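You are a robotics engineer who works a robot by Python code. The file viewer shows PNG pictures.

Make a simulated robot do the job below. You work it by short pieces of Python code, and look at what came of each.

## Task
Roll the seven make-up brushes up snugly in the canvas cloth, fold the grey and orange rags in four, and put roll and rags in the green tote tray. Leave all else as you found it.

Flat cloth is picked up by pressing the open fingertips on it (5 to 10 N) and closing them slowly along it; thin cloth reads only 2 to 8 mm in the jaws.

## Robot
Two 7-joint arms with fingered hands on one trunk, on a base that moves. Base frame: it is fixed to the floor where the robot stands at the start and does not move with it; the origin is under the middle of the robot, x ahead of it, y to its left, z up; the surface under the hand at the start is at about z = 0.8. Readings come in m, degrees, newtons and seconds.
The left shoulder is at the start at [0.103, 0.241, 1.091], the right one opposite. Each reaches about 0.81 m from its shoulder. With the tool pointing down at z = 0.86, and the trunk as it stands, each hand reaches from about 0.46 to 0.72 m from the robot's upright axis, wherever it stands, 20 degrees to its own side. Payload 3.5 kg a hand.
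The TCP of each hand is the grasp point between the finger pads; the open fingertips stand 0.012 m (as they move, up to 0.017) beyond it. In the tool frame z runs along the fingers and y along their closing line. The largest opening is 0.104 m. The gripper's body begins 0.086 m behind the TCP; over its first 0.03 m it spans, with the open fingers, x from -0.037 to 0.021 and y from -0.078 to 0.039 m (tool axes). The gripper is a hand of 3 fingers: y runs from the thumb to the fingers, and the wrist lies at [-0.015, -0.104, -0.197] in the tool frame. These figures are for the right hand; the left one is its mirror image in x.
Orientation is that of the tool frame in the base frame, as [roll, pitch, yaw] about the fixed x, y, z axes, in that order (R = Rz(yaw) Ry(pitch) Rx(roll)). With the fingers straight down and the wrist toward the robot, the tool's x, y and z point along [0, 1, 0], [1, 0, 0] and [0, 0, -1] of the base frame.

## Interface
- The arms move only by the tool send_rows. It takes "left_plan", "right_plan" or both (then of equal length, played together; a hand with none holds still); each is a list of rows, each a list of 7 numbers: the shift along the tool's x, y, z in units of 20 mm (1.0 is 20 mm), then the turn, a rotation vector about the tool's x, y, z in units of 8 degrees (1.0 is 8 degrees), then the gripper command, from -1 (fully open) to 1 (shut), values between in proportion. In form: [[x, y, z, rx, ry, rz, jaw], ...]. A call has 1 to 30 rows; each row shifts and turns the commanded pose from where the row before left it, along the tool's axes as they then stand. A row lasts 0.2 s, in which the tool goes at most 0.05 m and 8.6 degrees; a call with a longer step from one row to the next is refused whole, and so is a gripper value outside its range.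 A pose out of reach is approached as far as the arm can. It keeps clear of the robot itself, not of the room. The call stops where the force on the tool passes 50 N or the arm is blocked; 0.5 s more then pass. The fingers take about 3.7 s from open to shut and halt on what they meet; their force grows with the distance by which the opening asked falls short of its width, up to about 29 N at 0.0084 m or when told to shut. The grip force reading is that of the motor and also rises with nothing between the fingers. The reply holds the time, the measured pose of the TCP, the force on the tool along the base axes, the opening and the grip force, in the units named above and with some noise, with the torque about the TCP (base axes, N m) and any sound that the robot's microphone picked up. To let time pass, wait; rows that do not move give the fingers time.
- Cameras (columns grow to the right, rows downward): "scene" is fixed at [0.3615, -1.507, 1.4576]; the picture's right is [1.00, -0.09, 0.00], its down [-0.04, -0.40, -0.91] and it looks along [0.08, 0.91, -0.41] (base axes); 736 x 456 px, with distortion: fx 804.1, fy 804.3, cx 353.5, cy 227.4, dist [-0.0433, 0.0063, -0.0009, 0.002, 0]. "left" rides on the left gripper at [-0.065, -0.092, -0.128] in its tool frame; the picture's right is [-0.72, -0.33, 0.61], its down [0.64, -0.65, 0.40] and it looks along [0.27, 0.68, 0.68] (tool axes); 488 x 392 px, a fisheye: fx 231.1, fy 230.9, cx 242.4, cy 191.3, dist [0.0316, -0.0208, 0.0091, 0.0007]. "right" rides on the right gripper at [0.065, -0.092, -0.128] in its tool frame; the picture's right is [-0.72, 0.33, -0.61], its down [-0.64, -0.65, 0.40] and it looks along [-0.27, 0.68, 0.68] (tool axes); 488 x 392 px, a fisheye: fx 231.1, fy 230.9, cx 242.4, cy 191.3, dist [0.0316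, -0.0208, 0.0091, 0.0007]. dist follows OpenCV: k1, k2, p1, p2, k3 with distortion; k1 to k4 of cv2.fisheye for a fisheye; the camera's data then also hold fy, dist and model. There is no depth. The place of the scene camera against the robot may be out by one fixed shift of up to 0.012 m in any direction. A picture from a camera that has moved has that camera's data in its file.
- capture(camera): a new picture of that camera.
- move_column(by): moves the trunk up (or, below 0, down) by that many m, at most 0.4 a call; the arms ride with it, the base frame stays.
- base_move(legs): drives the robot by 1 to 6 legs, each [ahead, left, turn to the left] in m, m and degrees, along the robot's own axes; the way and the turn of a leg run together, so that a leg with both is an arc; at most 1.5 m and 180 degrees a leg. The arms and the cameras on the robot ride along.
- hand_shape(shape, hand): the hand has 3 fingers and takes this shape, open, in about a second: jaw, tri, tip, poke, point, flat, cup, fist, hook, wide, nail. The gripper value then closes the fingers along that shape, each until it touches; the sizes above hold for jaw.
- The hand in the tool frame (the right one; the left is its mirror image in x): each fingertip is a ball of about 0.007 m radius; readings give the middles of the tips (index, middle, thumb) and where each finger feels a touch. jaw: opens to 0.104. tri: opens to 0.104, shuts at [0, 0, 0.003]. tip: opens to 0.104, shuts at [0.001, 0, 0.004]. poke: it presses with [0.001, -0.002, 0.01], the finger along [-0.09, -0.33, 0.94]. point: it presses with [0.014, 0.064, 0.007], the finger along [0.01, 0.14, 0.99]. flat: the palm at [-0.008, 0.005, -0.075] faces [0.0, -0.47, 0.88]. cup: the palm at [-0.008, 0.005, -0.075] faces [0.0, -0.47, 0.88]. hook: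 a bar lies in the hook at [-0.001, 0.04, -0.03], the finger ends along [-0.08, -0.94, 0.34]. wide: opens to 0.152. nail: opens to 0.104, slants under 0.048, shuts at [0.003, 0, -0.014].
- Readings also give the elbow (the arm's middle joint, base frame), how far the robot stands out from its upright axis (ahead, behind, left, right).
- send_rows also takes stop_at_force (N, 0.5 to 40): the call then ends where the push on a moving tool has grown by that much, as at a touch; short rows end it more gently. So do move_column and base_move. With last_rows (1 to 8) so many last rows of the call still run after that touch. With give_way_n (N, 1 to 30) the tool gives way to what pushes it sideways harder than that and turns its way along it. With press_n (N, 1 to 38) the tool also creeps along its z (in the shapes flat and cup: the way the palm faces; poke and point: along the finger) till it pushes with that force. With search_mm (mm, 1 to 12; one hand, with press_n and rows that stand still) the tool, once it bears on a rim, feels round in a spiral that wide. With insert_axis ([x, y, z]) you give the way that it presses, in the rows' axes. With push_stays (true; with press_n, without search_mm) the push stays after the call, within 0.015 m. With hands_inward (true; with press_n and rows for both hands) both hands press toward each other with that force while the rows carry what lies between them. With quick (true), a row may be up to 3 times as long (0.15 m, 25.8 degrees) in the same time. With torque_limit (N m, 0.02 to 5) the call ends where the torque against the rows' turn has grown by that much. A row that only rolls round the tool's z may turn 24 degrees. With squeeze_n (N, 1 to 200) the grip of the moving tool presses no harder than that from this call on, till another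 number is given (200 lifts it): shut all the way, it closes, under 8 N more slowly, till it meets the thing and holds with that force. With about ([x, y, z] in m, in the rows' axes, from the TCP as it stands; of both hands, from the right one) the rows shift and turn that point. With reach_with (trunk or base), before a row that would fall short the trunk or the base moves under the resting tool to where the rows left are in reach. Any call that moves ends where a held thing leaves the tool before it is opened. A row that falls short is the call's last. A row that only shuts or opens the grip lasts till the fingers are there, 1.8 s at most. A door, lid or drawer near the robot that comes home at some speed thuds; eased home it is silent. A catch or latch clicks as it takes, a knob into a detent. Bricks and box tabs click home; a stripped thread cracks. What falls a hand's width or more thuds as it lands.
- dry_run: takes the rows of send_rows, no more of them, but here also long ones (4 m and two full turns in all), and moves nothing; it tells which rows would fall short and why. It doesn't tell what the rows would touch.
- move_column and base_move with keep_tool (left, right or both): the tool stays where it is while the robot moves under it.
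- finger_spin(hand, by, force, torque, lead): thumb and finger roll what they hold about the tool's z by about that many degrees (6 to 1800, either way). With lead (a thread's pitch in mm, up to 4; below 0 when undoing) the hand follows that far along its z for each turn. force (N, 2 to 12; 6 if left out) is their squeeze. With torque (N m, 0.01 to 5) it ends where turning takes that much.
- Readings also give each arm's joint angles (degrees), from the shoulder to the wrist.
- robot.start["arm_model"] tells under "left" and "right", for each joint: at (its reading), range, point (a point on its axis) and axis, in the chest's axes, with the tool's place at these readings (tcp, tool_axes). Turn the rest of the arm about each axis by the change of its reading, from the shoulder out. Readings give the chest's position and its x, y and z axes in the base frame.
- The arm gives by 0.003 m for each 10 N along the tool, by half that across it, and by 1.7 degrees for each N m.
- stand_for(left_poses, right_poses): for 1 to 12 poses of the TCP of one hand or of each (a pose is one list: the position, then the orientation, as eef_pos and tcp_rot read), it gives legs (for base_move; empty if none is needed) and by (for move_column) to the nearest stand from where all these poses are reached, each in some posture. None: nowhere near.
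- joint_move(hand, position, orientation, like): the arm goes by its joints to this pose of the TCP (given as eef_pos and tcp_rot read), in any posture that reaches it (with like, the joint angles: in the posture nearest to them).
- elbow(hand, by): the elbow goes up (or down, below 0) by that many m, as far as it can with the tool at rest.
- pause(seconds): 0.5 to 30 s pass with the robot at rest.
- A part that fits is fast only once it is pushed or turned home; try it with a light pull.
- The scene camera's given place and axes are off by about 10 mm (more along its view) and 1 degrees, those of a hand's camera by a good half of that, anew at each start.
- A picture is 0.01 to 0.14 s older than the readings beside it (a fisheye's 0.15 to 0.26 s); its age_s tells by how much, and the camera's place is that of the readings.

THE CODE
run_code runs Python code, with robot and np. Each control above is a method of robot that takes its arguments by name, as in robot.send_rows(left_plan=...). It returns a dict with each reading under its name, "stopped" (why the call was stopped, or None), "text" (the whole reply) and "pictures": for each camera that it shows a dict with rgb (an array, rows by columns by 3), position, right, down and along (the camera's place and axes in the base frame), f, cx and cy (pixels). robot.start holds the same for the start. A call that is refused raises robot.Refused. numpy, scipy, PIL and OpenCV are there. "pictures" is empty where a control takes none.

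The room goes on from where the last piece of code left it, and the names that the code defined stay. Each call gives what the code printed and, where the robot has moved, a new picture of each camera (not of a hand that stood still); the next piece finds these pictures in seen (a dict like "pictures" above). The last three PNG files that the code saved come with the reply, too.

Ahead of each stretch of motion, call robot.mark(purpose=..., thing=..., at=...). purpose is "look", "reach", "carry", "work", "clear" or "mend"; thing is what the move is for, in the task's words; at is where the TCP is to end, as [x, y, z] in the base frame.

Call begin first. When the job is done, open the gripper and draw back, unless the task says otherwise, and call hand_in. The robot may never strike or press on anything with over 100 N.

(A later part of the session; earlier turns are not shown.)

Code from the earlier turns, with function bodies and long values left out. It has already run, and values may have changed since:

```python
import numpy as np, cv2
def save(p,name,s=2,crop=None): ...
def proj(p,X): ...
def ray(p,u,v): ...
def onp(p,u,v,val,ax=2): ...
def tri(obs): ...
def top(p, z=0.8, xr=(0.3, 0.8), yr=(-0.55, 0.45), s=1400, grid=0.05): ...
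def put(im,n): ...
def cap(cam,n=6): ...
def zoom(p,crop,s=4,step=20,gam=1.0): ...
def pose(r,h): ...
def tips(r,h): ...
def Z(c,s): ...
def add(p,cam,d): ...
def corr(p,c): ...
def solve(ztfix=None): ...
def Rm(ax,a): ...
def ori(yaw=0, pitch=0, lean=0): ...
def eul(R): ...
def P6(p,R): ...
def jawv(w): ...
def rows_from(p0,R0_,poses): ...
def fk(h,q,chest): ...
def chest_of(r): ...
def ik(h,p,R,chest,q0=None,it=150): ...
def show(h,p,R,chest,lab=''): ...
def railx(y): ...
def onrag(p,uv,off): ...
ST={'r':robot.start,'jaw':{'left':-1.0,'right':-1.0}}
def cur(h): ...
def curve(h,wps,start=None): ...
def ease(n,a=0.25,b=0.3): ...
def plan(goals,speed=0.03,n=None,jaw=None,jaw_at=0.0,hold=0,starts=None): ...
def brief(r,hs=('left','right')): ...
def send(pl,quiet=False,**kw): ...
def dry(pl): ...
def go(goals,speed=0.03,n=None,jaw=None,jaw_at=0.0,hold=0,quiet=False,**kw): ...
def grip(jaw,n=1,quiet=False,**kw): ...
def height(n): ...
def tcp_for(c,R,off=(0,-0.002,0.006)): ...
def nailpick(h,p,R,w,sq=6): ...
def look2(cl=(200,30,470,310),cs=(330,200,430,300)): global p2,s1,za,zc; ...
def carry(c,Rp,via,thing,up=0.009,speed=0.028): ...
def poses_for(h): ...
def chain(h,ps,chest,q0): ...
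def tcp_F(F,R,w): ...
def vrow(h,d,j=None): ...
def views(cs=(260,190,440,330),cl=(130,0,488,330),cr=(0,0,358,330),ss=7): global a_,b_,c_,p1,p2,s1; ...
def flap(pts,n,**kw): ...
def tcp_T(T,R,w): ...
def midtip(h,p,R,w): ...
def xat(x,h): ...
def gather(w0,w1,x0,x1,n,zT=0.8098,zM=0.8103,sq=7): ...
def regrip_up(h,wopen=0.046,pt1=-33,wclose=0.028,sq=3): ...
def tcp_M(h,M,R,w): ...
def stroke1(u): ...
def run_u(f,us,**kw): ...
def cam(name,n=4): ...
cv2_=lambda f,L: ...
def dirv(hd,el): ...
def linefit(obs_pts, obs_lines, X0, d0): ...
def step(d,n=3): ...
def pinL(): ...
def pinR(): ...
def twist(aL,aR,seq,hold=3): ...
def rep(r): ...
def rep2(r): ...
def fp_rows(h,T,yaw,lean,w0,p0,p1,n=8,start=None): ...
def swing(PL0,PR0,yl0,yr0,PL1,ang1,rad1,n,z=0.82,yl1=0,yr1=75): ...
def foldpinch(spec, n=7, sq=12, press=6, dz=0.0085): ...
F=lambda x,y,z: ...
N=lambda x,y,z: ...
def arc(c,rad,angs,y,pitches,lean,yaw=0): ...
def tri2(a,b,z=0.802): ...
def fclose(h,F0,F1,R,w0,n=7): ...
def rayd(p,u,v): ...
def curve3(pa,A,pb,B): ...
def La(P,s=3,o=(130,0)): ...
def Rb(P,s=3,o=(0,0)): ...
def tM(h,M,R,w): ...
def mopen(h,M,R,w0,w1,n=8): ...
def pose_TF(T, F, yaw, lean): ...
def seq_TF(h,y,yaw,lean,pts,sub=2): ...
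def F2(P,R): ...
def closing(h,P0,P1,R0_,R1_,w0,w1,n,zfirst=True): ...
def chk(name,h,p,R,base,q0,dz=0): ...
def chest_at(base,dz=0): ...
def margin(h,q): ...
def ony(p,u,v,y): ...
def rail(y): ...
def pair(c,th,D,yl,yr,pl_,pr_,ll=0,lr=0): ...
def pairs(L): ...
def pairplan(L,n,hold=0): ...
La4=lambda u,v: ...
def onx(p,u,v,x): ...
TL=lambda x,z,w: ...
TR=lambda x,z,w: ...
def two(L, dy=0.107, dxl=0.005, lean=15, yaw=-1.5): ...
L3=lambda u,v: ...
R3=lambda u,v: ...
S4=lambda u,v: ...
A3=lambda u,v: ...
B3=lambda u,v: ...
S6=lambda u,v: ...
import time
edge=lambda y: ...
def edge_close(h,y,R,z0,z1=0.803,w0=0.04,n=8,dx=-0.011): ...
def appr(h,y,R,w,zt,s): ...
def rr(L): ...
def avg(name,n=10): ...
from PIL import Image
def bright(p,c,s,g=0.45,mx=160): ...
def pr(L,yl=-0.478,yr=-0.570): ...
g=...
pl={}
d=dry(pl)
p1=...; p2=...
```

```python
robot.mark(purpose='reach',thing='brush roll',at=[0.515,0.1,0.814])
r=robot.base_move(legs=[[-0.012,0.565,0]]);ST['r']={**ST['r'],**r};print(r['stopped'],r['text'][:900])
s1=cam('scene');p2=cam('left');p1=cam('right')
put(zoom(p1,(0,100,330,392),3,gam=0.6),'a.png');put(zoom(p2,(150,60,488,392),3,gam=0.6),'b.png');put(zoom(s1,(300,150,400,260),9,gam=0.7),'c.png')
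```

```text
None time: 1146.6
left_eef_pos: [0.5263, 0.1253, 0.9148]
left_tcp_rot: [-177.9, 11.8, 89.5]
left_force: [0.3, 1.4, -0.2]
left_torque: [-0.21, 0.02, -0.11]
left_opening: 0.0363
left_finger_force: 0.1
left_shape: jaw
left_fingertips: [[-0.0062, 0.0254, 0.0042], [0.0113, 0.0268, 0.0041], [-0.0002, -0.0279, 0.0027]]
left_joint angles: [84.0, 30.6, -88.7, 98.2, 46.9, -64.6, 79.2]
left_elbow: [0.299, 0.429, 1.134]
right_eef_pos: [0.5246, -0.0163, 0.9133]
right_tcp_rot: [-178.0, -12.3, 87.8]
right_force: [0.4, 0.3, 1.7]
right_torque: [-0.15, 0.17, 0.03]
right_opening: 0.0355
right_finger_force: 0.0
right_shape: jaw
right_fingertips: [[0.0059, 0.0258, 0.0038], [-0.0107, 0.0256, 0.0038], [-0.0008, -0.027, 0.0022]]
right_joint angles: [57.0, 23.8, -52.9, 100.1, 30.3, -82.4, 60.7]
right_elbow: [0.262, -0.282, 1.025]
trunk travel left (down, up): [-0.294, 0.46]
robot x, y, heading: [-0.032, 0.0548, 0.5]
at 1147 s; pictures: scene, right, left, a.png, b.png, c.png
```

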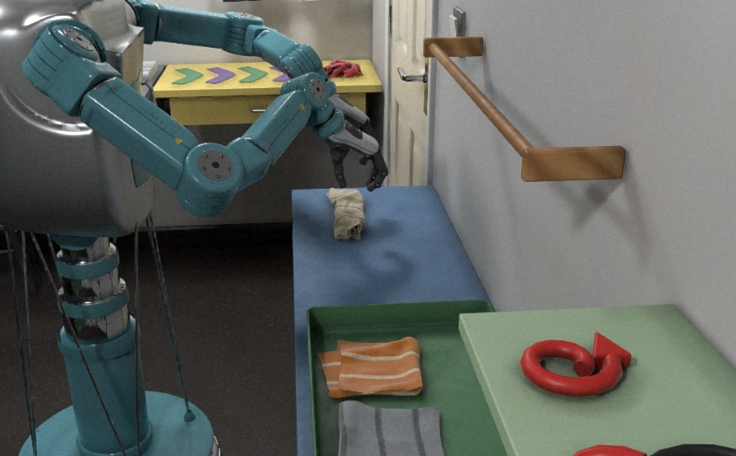

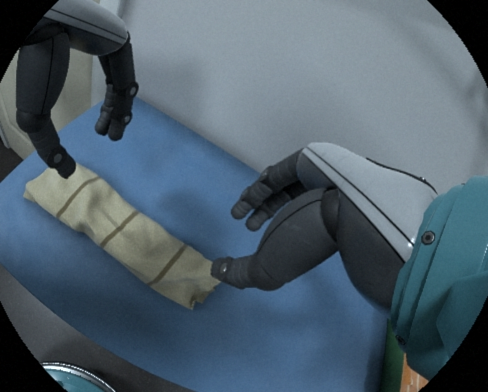

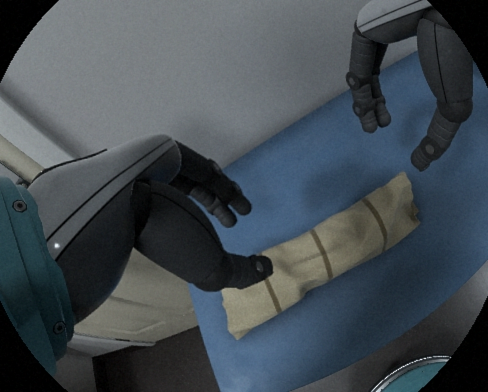

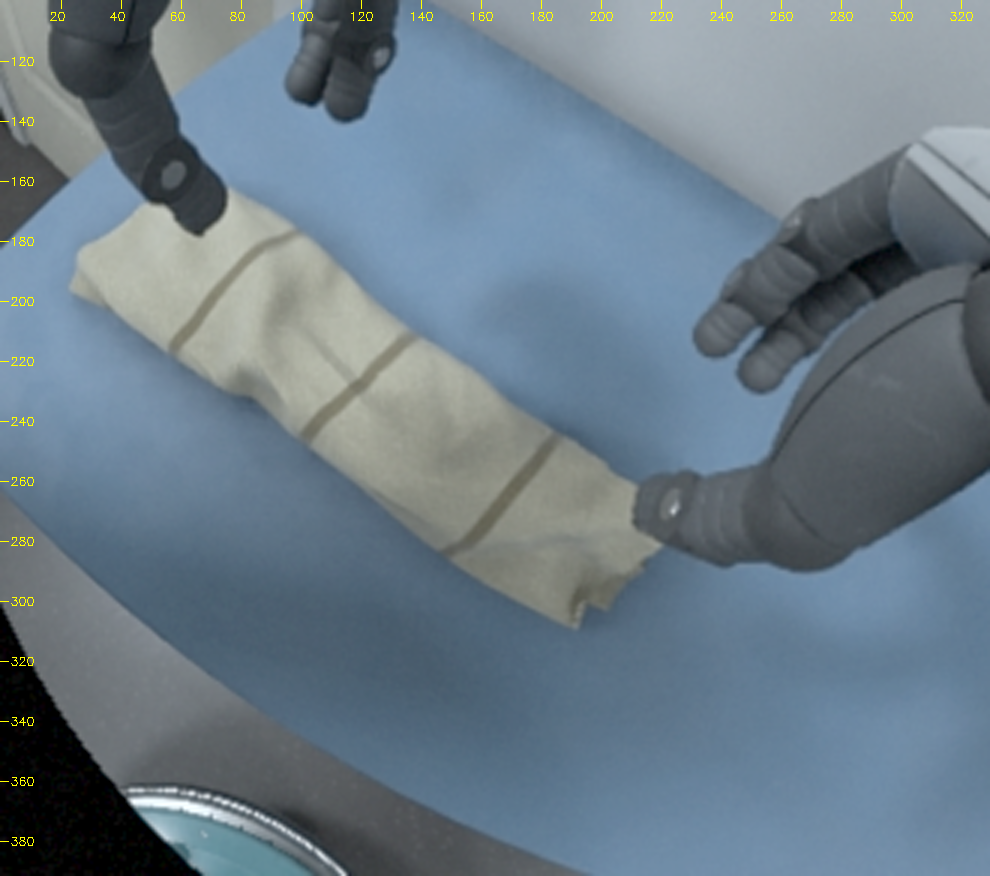

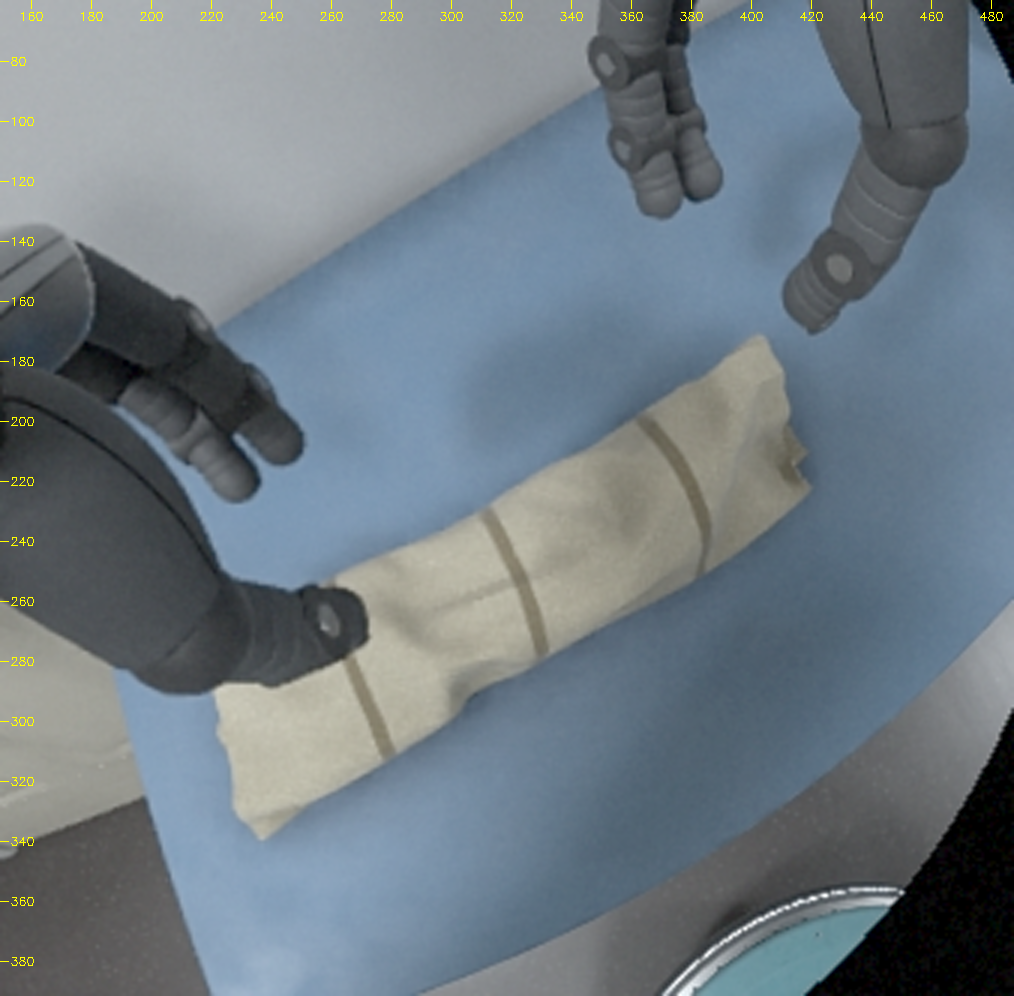

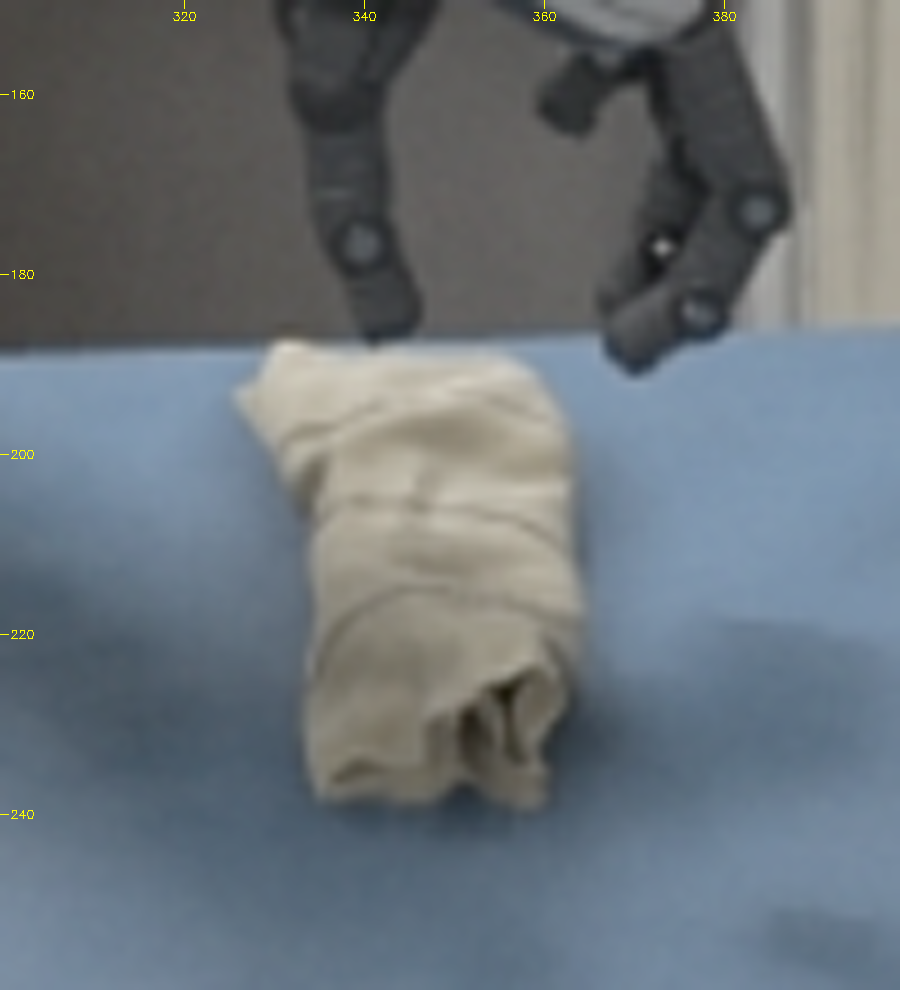

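```python
for n_,obs in [('R near corner',[(p2,420,222),(p1,192,309)]),('R far corner',[(p2,404,171),(p1,222,277)]),('s1 near',[(p2,383,251),(p1,148,284)]),('s1 far',[(p2,364,198),(p1,185,245)]),('s2 near',[(p2,331,278),(p1,101,246)]),('s2 far',[(p2,312,229),(p1,137,211)]),('s2 mid',[(p2,323,252),(p1,119,228)]),('s3 near',[(p2,280,312),(p1,57,217)]),('s3 far',[(p2,258,253),(p1,99,177)]),('L near',[(p2,237,339),(p1,23,195)])]:
    print(n_,tri(obs))
Image.fromarray(top(p2,0.818,(0.44,0.60),(-0.08,0.26),3200,0.02)).save('a.png')
Image.fromarray(top(p1,0.818,(0.44,0.60),(-0.08,0.26),3200,0.02)).save('b.png')
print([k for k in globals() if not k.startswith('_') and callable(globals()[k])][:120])
```

```text
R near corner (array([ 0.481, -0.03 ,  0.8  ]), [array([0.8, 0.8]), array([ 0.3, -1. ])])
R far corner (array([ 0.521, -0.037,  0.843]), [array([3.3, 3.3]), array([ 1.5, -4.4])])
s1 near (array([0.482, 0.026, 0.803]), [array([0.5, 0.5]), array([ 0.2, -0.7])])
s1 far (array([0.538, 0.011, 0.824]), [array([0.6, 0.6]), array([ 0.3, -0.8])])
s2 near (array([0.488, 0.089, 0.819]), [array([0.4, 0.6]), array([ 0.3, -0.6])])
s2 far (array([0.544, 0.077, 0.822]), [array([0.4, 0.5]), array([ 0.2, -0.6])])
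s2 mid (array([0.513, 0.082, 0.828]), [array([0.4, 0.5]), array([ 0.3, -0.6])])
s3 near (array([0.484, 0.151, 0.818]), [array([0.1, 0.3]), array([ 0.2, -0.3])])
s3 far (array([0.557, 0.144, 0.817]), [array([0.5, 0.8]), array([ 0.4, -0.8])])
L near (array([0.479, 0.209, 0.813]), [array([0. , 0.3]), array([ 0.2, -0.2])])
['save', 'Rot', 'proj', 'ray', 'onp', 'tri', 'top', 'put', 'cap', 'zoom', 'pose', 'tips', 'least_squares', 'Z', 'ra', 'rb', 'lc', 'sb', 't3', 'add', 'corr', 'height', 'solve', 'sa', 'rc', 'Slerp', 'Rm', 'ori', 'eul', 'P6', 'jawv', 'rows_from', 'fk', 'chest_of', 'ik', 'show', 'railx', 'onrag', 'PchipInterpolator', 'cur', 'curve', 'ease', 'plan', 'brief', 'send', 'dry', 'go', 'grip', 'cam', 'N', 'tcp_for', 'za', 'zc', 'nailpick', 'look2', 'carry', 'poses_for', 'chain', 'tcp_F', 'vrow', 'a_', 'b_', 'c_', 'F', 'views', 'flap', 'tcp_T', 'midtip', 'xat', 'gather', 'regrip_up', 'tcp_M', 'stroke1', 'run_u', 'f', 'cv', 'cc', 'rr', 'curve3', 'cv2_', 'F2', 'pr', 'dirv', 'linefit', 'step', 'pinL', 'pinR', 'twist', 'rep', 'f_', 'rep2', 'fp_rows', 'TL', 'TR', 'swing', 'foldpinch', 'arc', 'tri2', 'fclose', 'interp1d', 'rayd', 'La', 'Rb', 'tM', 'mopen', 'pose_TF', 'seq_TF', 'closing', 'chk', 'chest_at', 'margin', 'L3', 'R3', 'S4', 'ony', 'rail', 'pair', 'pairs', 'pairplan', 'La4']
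at 1147 s; pictures: a.png, b.png
```

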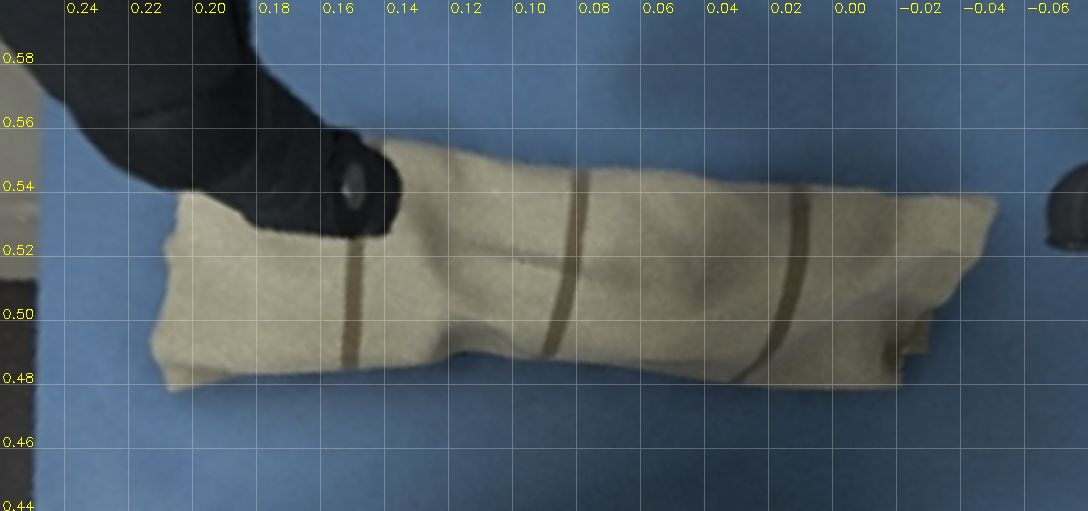

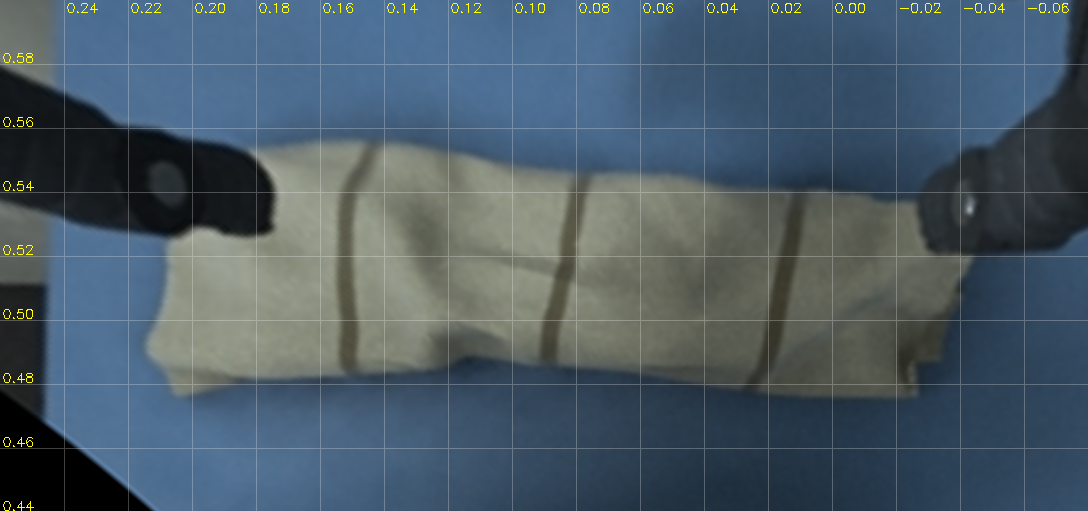

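```python
RE=ori(-3,0,-9);PE=np.array([0.5085,-0.016,0.8135])
g={'right':[(PE+[0,-0.005,0.04],RE),(PE,RE)],'left':[(np.array([0.521,0.124,0.89]),ori(-3,0,13))]}
pl=plan(g,speed=0.015,hold=1,jaw={'right':jawv(0.073),'left':jawv(0.084)})
d=dry(pl)
if 'every row is in reach' in d:
    robot.mark(purpose='reach',thing='brush roll',at=[float(v) for v in PE])
    r=send(pl,squeeze_n=12)
    print(tips(r,'right'))
    s1=cam('scene');p2=cam('left');p1=cam('right')
    put(zoom(p1,(30,100,330,360),3,gam=0.6),'a.png');put(zoom(p2,(190,100,488,392),3,gam=0.6),'b.png');put(zoom(s1,(300,170,400,260),9,gam=0.7),'c.png')
```

```text
10 rows: every row is in reach
left fingertips at the last pose, as now bent (base frame): [[0.547, 0.116, 0.887], [0.547, 0.133, 0.883], [0.494, 0.125, 0.887]]
right fingertips at the last pose, as now bent (base frame): [[0.535, -0.01, 0.811], [0.534, -0.027, 0.808], [0.482, -0.014, 0.811]]
t=1149.0 stopped=None
 r p=[ 0.509 -0.015  0.814] rot=[-179.9, -9.2, 87.2] F=[1.4, 0.1, 2.3] open=0.0747 ff=0.0 q=[ 47  23 -58  95  17 -72  64]
 l p=[0.521 0.125 0.889] rot=[-179.8, 12.9, 87.1] F=[0.3, 1.2, -0.2] open=0.0858 ff=0.1 q=[ 80  32 -90  99  41 -60  80]
 extra {'right_touch': [None, [-0.0149, 0.0441, 0.0115], None], "left joints allow a turn about the tool's z of": [40.0, -120.0], "right joints allow a turn about the tool's z of": [110.0, -120.0]}
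[[ 0.553 -0.011  0.811]
 [ 0.552 -0.027  0.808]
 [ 0.464 -0.014  0.811]]
at 1149 s; pictures: scene, right, left, a.png, b.png, c.png
```

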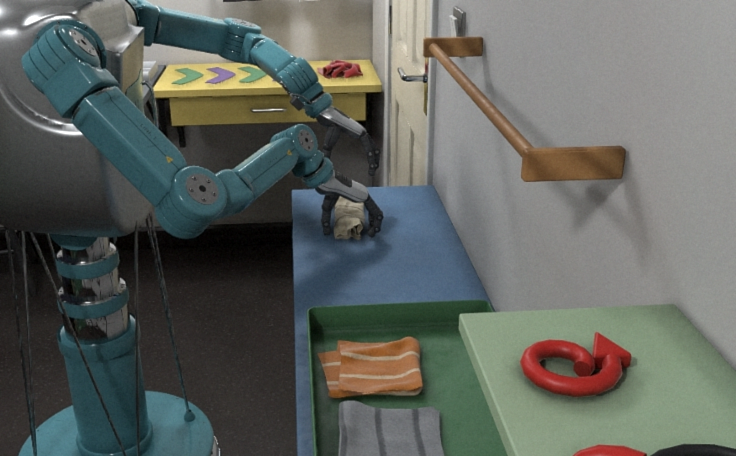

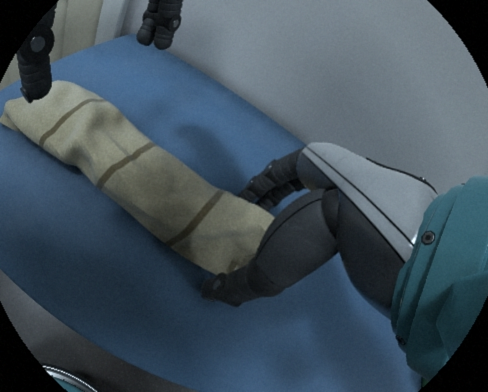

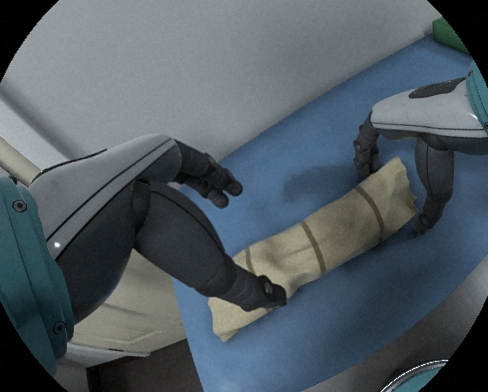

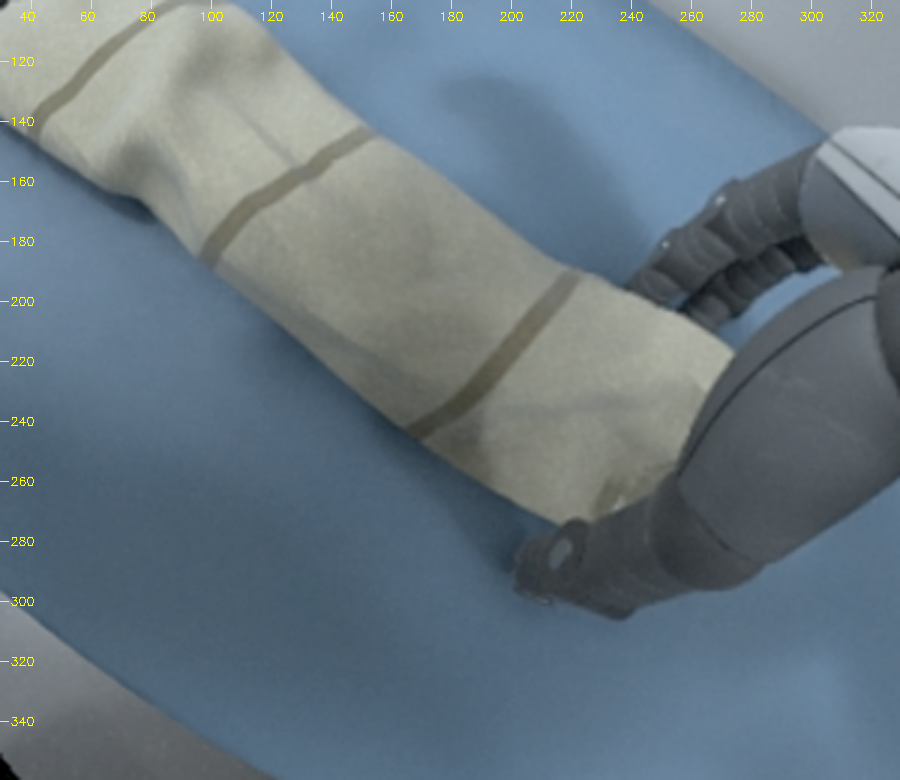

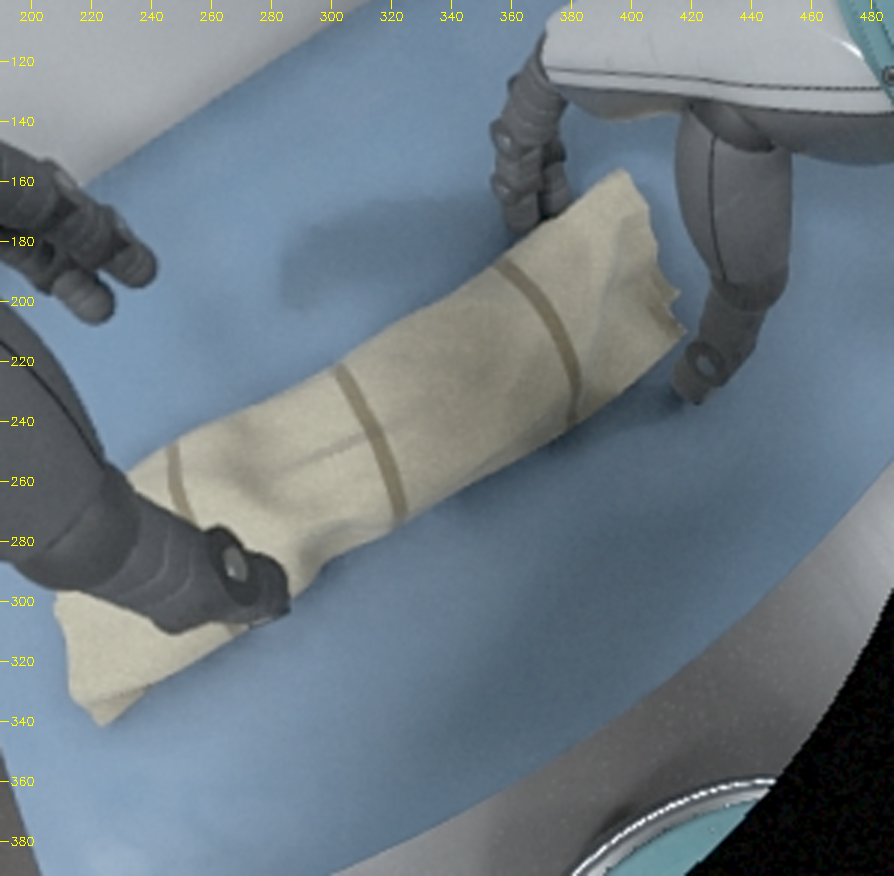

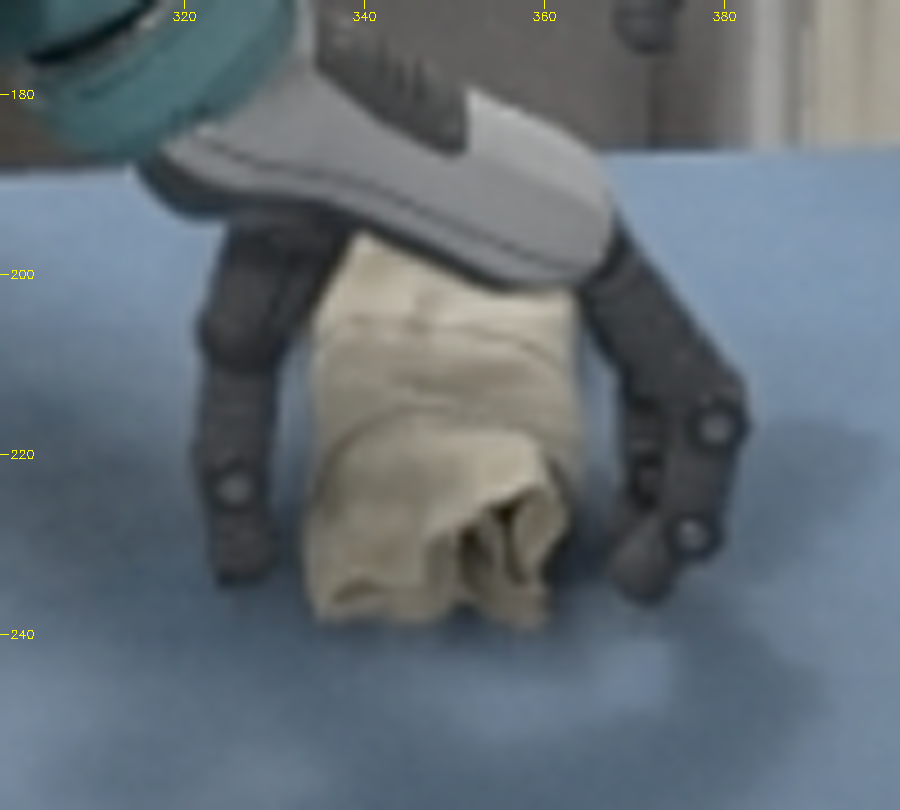

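```python
p,R=cur('right')
ps=closing('right',p,(0.509,-0.010,0.8148),R,R,0.074,0.0,14)
ps[-1]=(ps[-1][0],R,1.0);ps+=[ps[-1]]*2
r=send({'right_plan':rows_from(p,R,ps)},squeeze_n=12)
print(tips(r,'right'))
def V():
    global s1,p1,p2
    s1=cam('scene');p2=cam('left');p1=cam('right')
    put(zoom(p1,(0,60,330,360),3,gam=0.6),'a.png');put(zoom(p2,(170,80,488,392),3,gam=0.6),'b.png');put(zoom(s1,(300,140,400,260),8,gam=0.7),'c.png')
V()
```

```text
t=1156.1 stopped=None
 r p=[ 0.509 -0.01   0.814] rot=[-179.8, -9.2, 87.2] F=[0.5, -0.2, 1.0] open=0.0111 ff=12.1 q=[ 48  22 -59  95  17 -73  65]
 extra {'left_mean force': [0.13, 1.17, 0.03], 'right_mean force': [0.47, -0.36, 0.83], "right joints allow a turn about the tool's z of": [110.0, -120.0]}
[[ 0.519 -0.004  0.812]
 [ 0.519 -0.021  0.81 ]
 [ 0.503 -0.009  0.814]]
at 1156 s; pictures: scene, right, a.png, b.png, c.png
```

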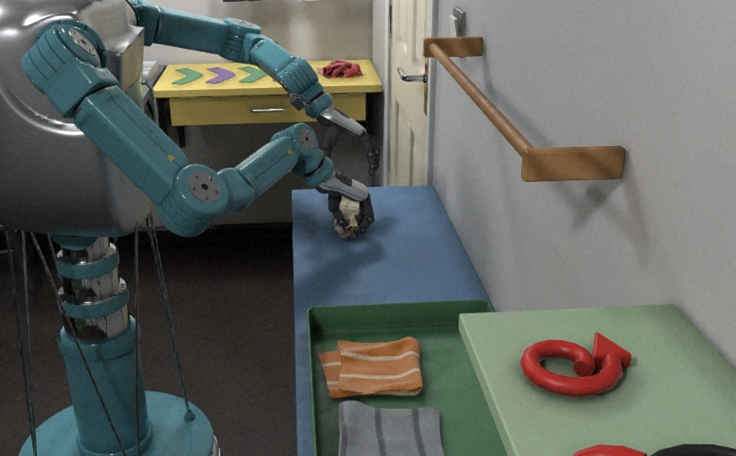

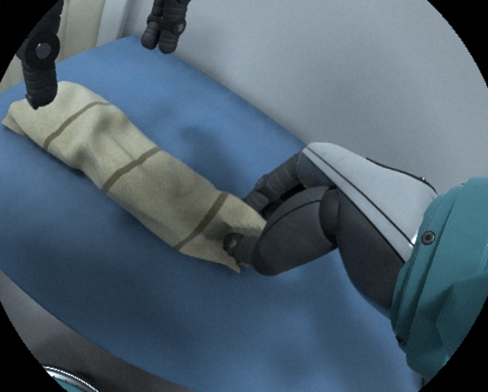

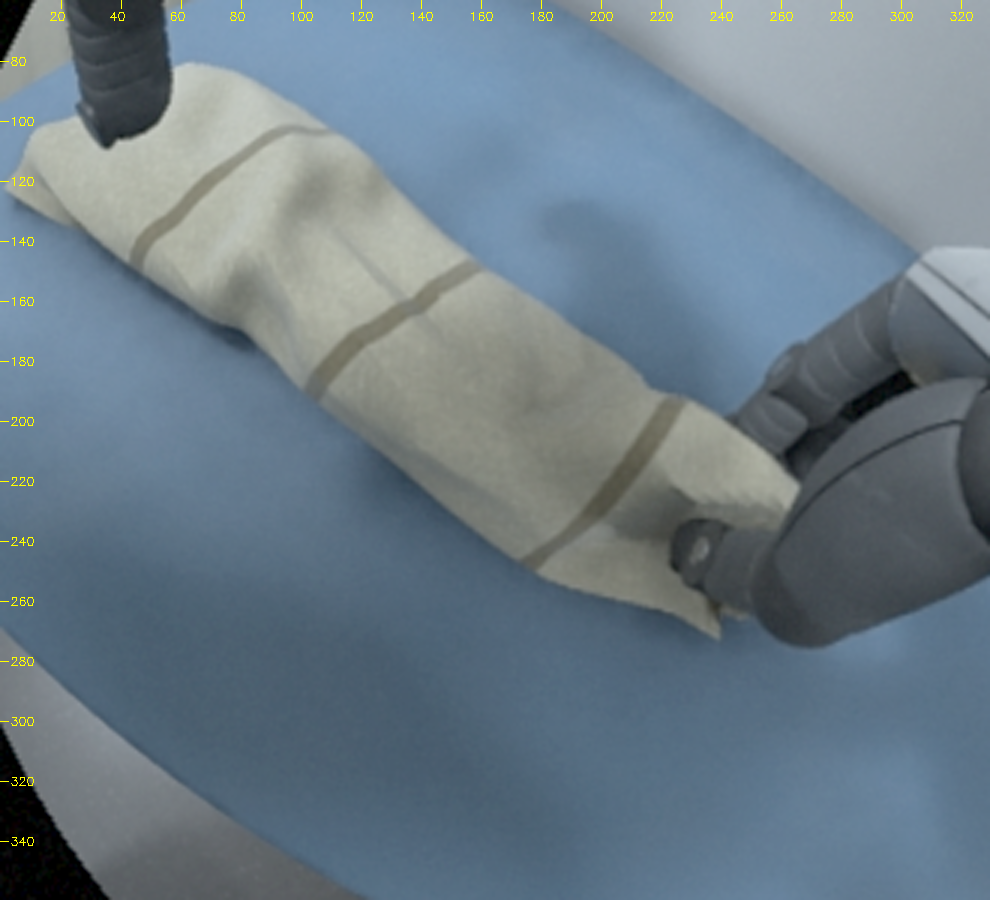

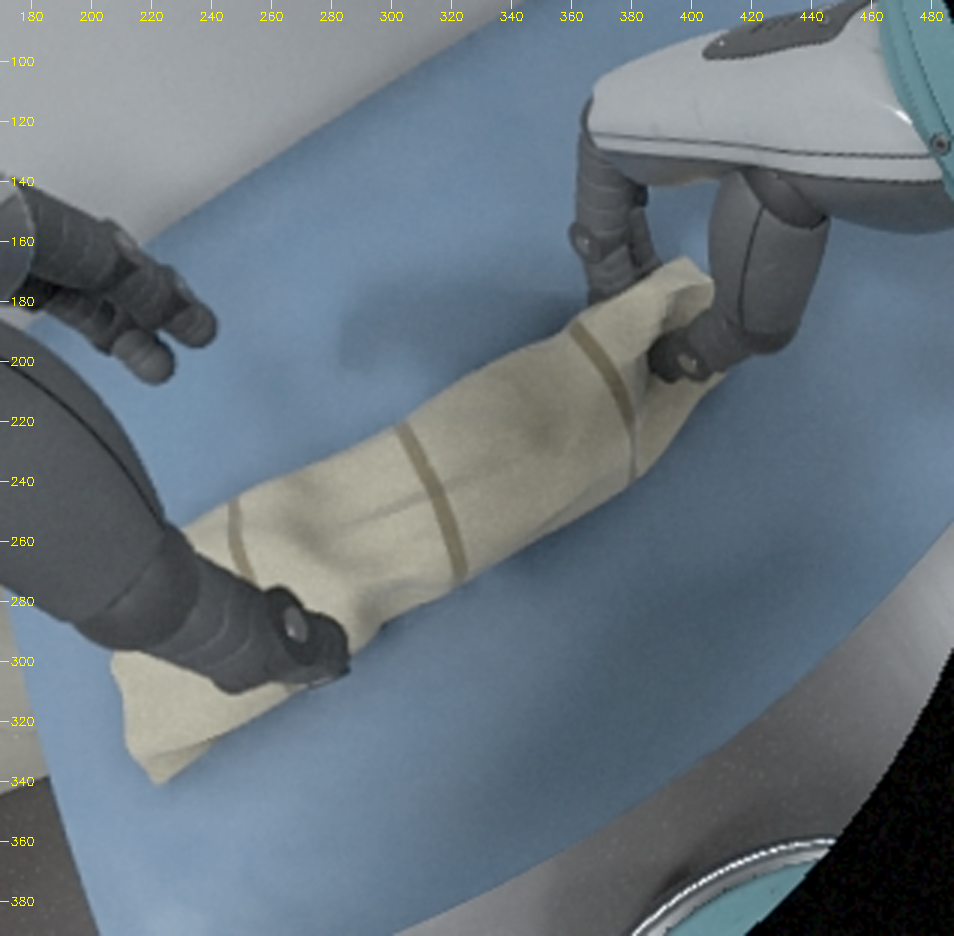

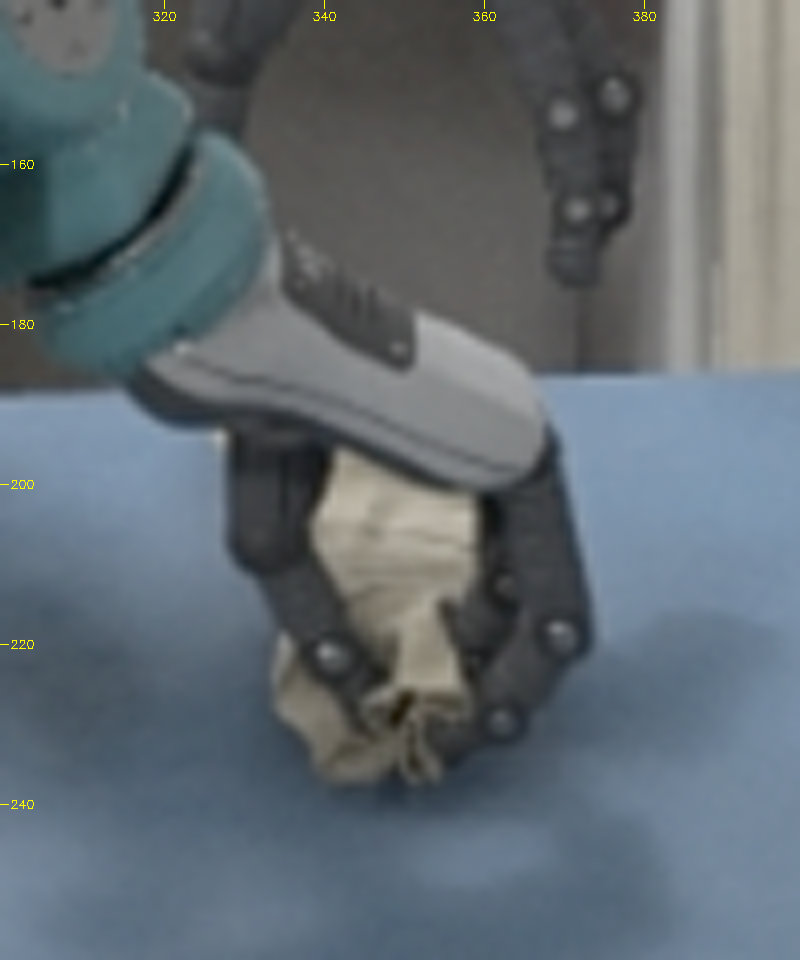

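```python
g={'right':[(np.array([0.509,-0.005,0.866]),ori(-3,0,-19))],'left':[(np.array([0.519,0.116,0.872]),ori(-3,0,11))]}
pl=plan(g,speed=0.009,hold=1)
d=dry(pl)
if 'every row is in reach' in d:
    r=send(pl,squeeze_n=12)
    V()
```

```text
9 rows: every row is in reach
left fingertips at the last pose, as now bent (base frame): [[0.567, 0.106, 0.87], [0.568, 0.123, 0.867], [0.469, 0.118, 0.87]]
right fingertips at the last pose, as now bent (base frame): [[0.519, 0.001, 0.865], [0.52, -0.015, 0.859], [0.504, -0.004, 0.866]]
t=1158.0 stopped=None
 r p=[ 0.509 -0.004  0.866] rot=[179.8, -18.7, 86.9] F=[1.3, 1.2, 0.6] open=0.0089 ff=12.9 q=[ 48  26 -53 102  24 -72  66]
 l p=[0.518 0.116 0.873] rot=[-179.9, 11.4, 87.1] F=[0.2, 0.8, 0.0] open=0.0858 ff=0.1 q=[ 79  29 -90  98  38 -61  81]
 extra {"left joints allow a turn about the tool's z of": [40.0, -110.0], "right joints allow a turn about the tool's z of": [130.0, -140.0]}
at 1159 s; pictures: scene, right, left, a.png, b.png, c.png
```

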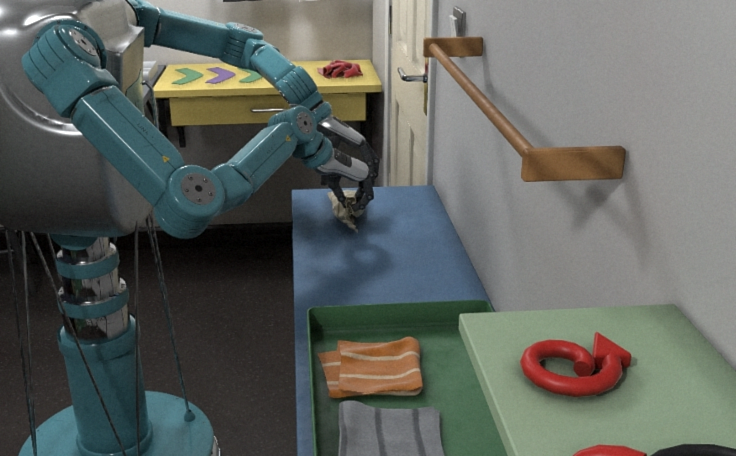

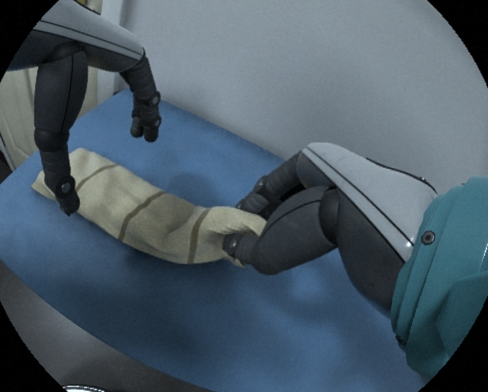

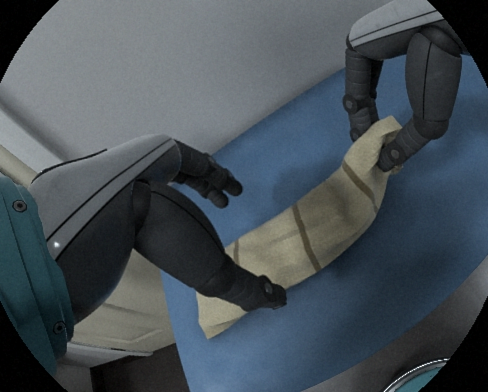

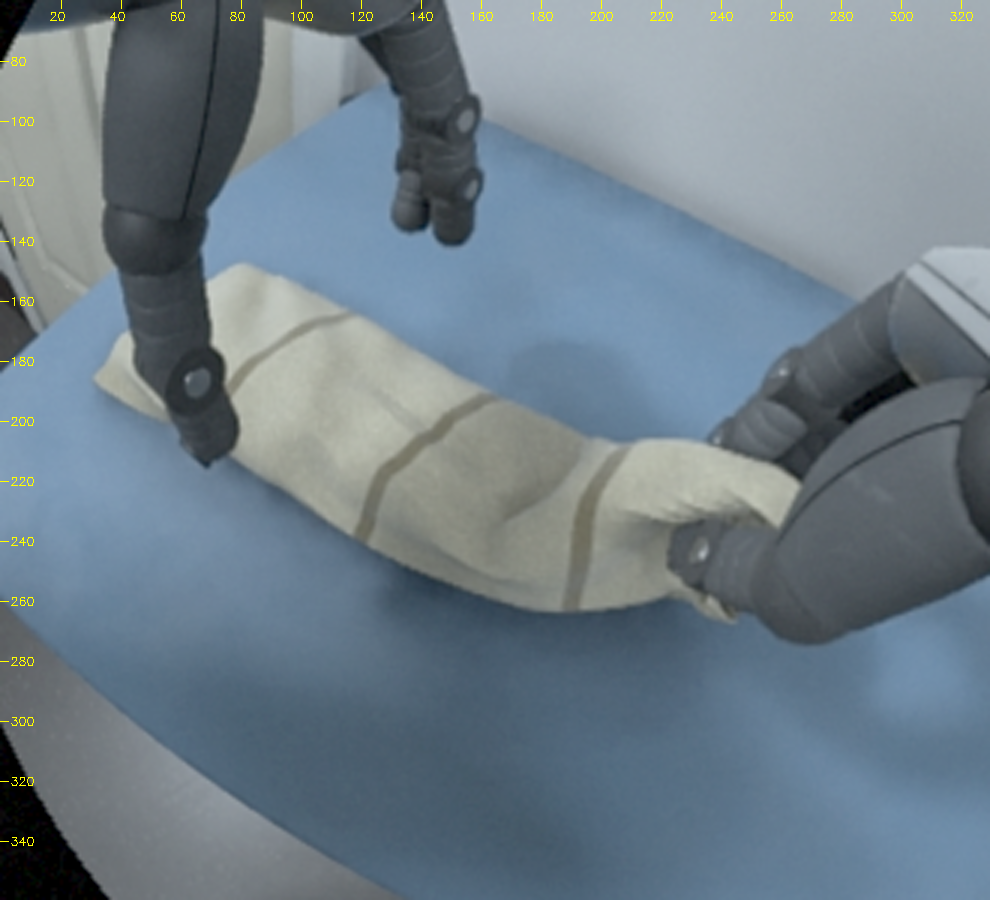

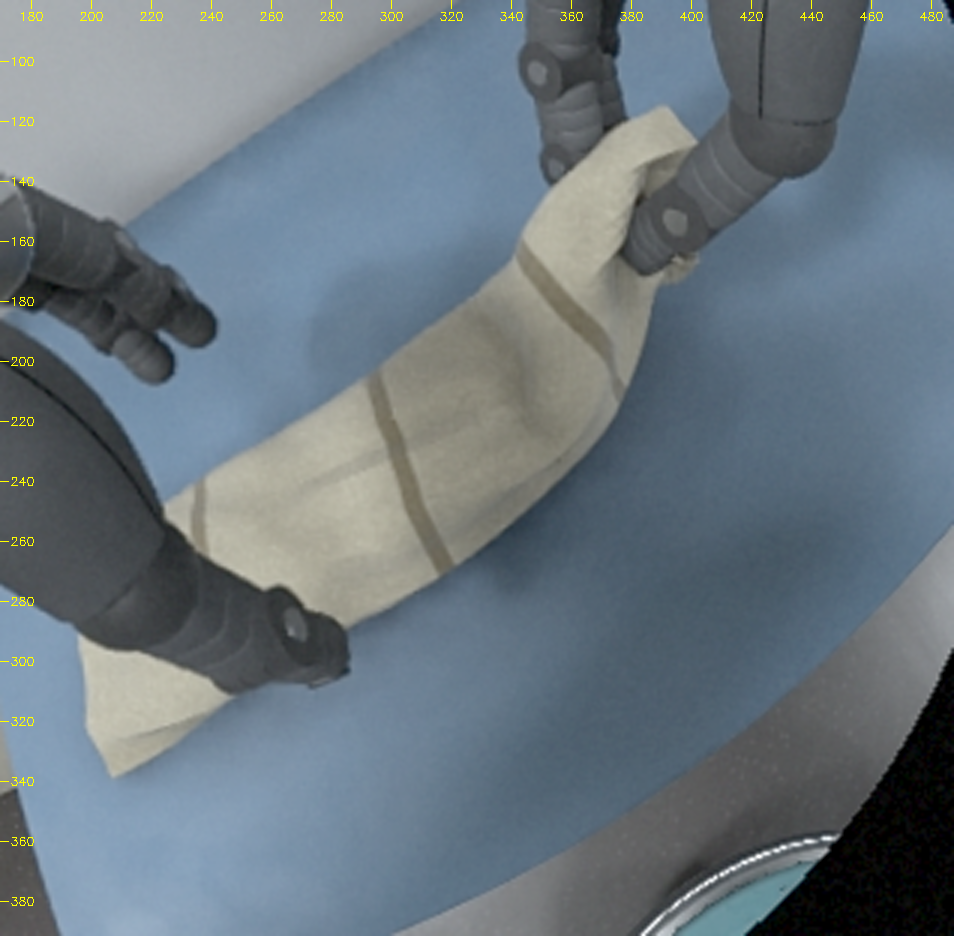

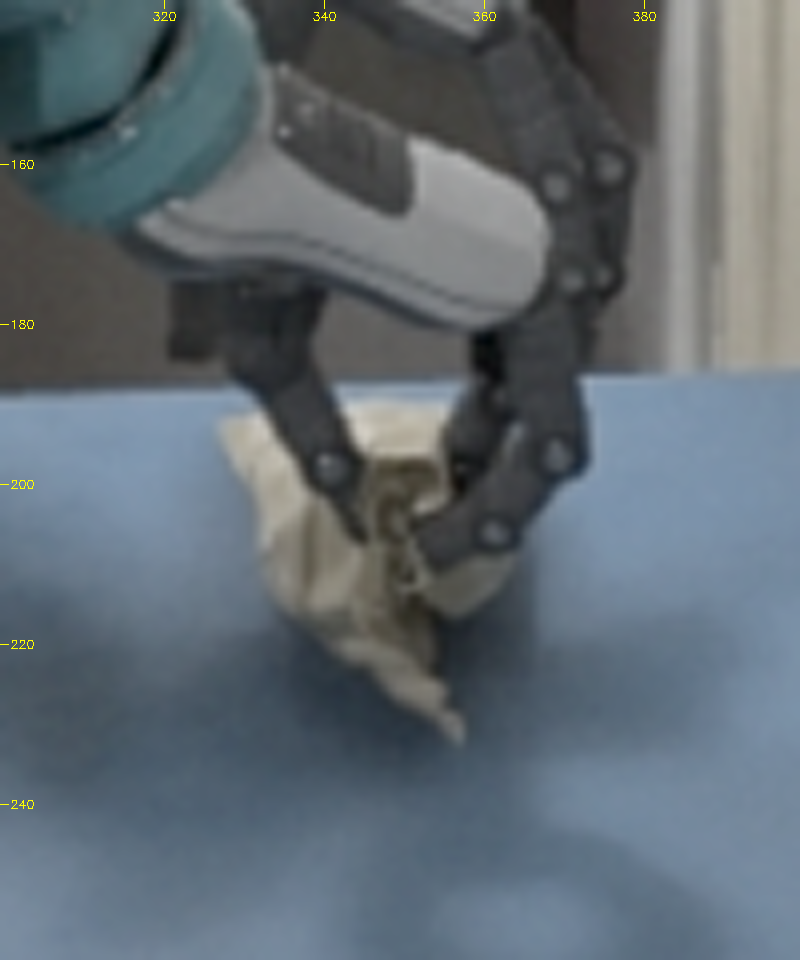

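```python
for n_,obs in [('s1 far',[(p2,343,161),(p1,208,210)]),('s1 near',[(p2,377,212),(p1,190,262)]),('s2 near',[(p2,318,269),(p1,120,238)]),('s2 far',[(p2,294,202),(p1,163,192)]),('s2 mid',[(p2,302,226),(p1,143,205)]),('s3 far',[(p2,236,239),(p1,116,164)]),('kink',[(p2,345,220),(p1,166,234)]),('L near',[(p2,207,338),(p1,31,186)])]:
    print(n_,tri(obs))
Image.fromarray(top(p2,0.825,(0.44,0.60),(-0.08,0.26),3200,0.02)).save('a.png')
```

```text
s1 far (array([0.522, 0.024, 0.87 ]), [array([1.8, 2.4]), array([ 1.2, -2.6])])
s1 near (array([0.49, 0.02, 0.83]), [array([0.4, 0.3]), array([ 0.1, -0.4])])
s2 near (array([0.484, 0.086, 0.818]), [array([0.4, 0.6]), array([ 0.3, -0.6])])
s2 far (array([0.538, 0.07 , 0.84 ]), [array([1.3, 1.7]), array([ 0.8, -1.8])])
s2 mid (array([0.513, 0.077, 0.845]), [array([0.9, 1.3]), array([ 0.6, -1.3])])
s3 far (array([0.55 , 0.136, 0.828]), [array([0.7, 1. ]), array([ 0.4, -1. ])])
kink (array([0.497, 0.047, 0.843]), [array([-0. , -0.3]), array([-0.3,  0.1])])
L near (array([0.481, 0.211, 0.812]), [array([0.3, 0.8]), array([ 0.4, -0.5])])
at 1159 s; pictures: a.png
```

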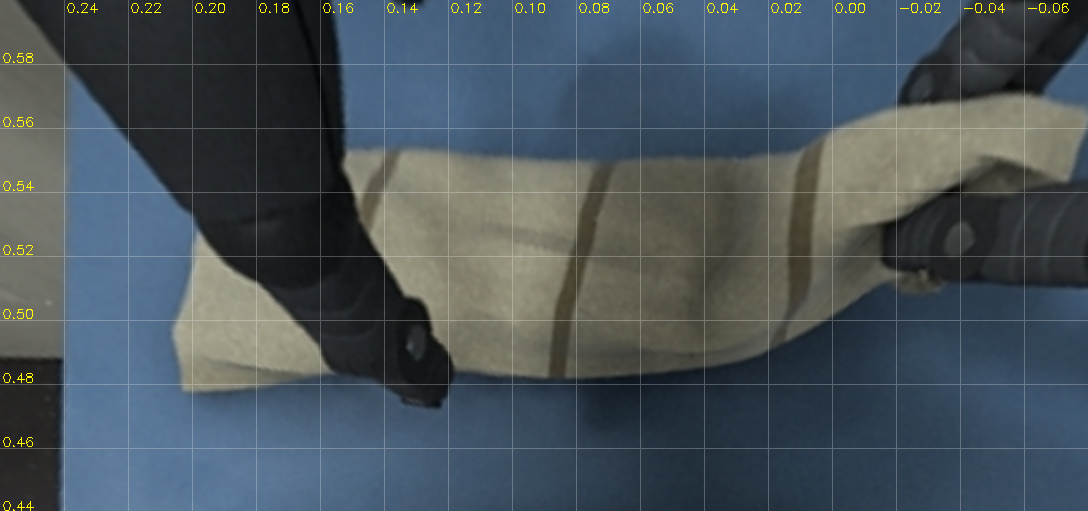

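```python
RM=ori(-3,0,11);PM=np.array([0.517,0.110,0.8148])
g={'right':[(np.array([0.510,-0.001,0.880]),ori(-3,0,-23))],'left':[(PM+[0,0.004,0.03],RM),(PM,RM)]}
pl=plan(g,speed=0.011,hold=1)
d=dry(pl)
if 'every row is in reach' in d:
    r=send(pl,squeeze_n=12)
    print(tips(r,'left'))
    V()
```

```text
8 rows: every row is in reach
left fingertips at the last pose, as now bent (base frame): [[0.566, 0.1, 0.812], [0.567, 0.117, 0.809], [0.467, 0.112, 0.812]]
right fingertips at the last pose, as now bent (base frame): [[0.519, 0.005, 0.88], [0.519, -0.011, 0.874], [0.505, 0.0, 0.879]]
t=1160.2 stopped=None
 r p=[ 0.51  -0.001  0.88 ] rot=[180.0, -22.9, 86.8] F=[0.8, 0.5, 0.4] open=0.0089 ff=12.0 q=[ 47  26 -51 104  26 -70  66]
 l p=[0.517 0.11  0.815] rot=[-179.9, 10.9, 87.1] F=[0.1, 0.9, 0.8] open=0.0855 ff=0.0 q=[ 73  26 -93  91  32 -56  83]
 extra {'left_touch': [None, [0.0145, 0.0499, 0.0119], None], "left joints allow a turn about the tool's z of": [40.0, -100.0], "right joints allow a turn about the tool's z of": [140.0, -140.0]}
[[0.565 0.101 0.812]
 [0.567 0.117 0.809]
 [0.467 0.111 0.812]]
at 1160 s; pictures: scene, right, left, a.png, b.png, c.png
```

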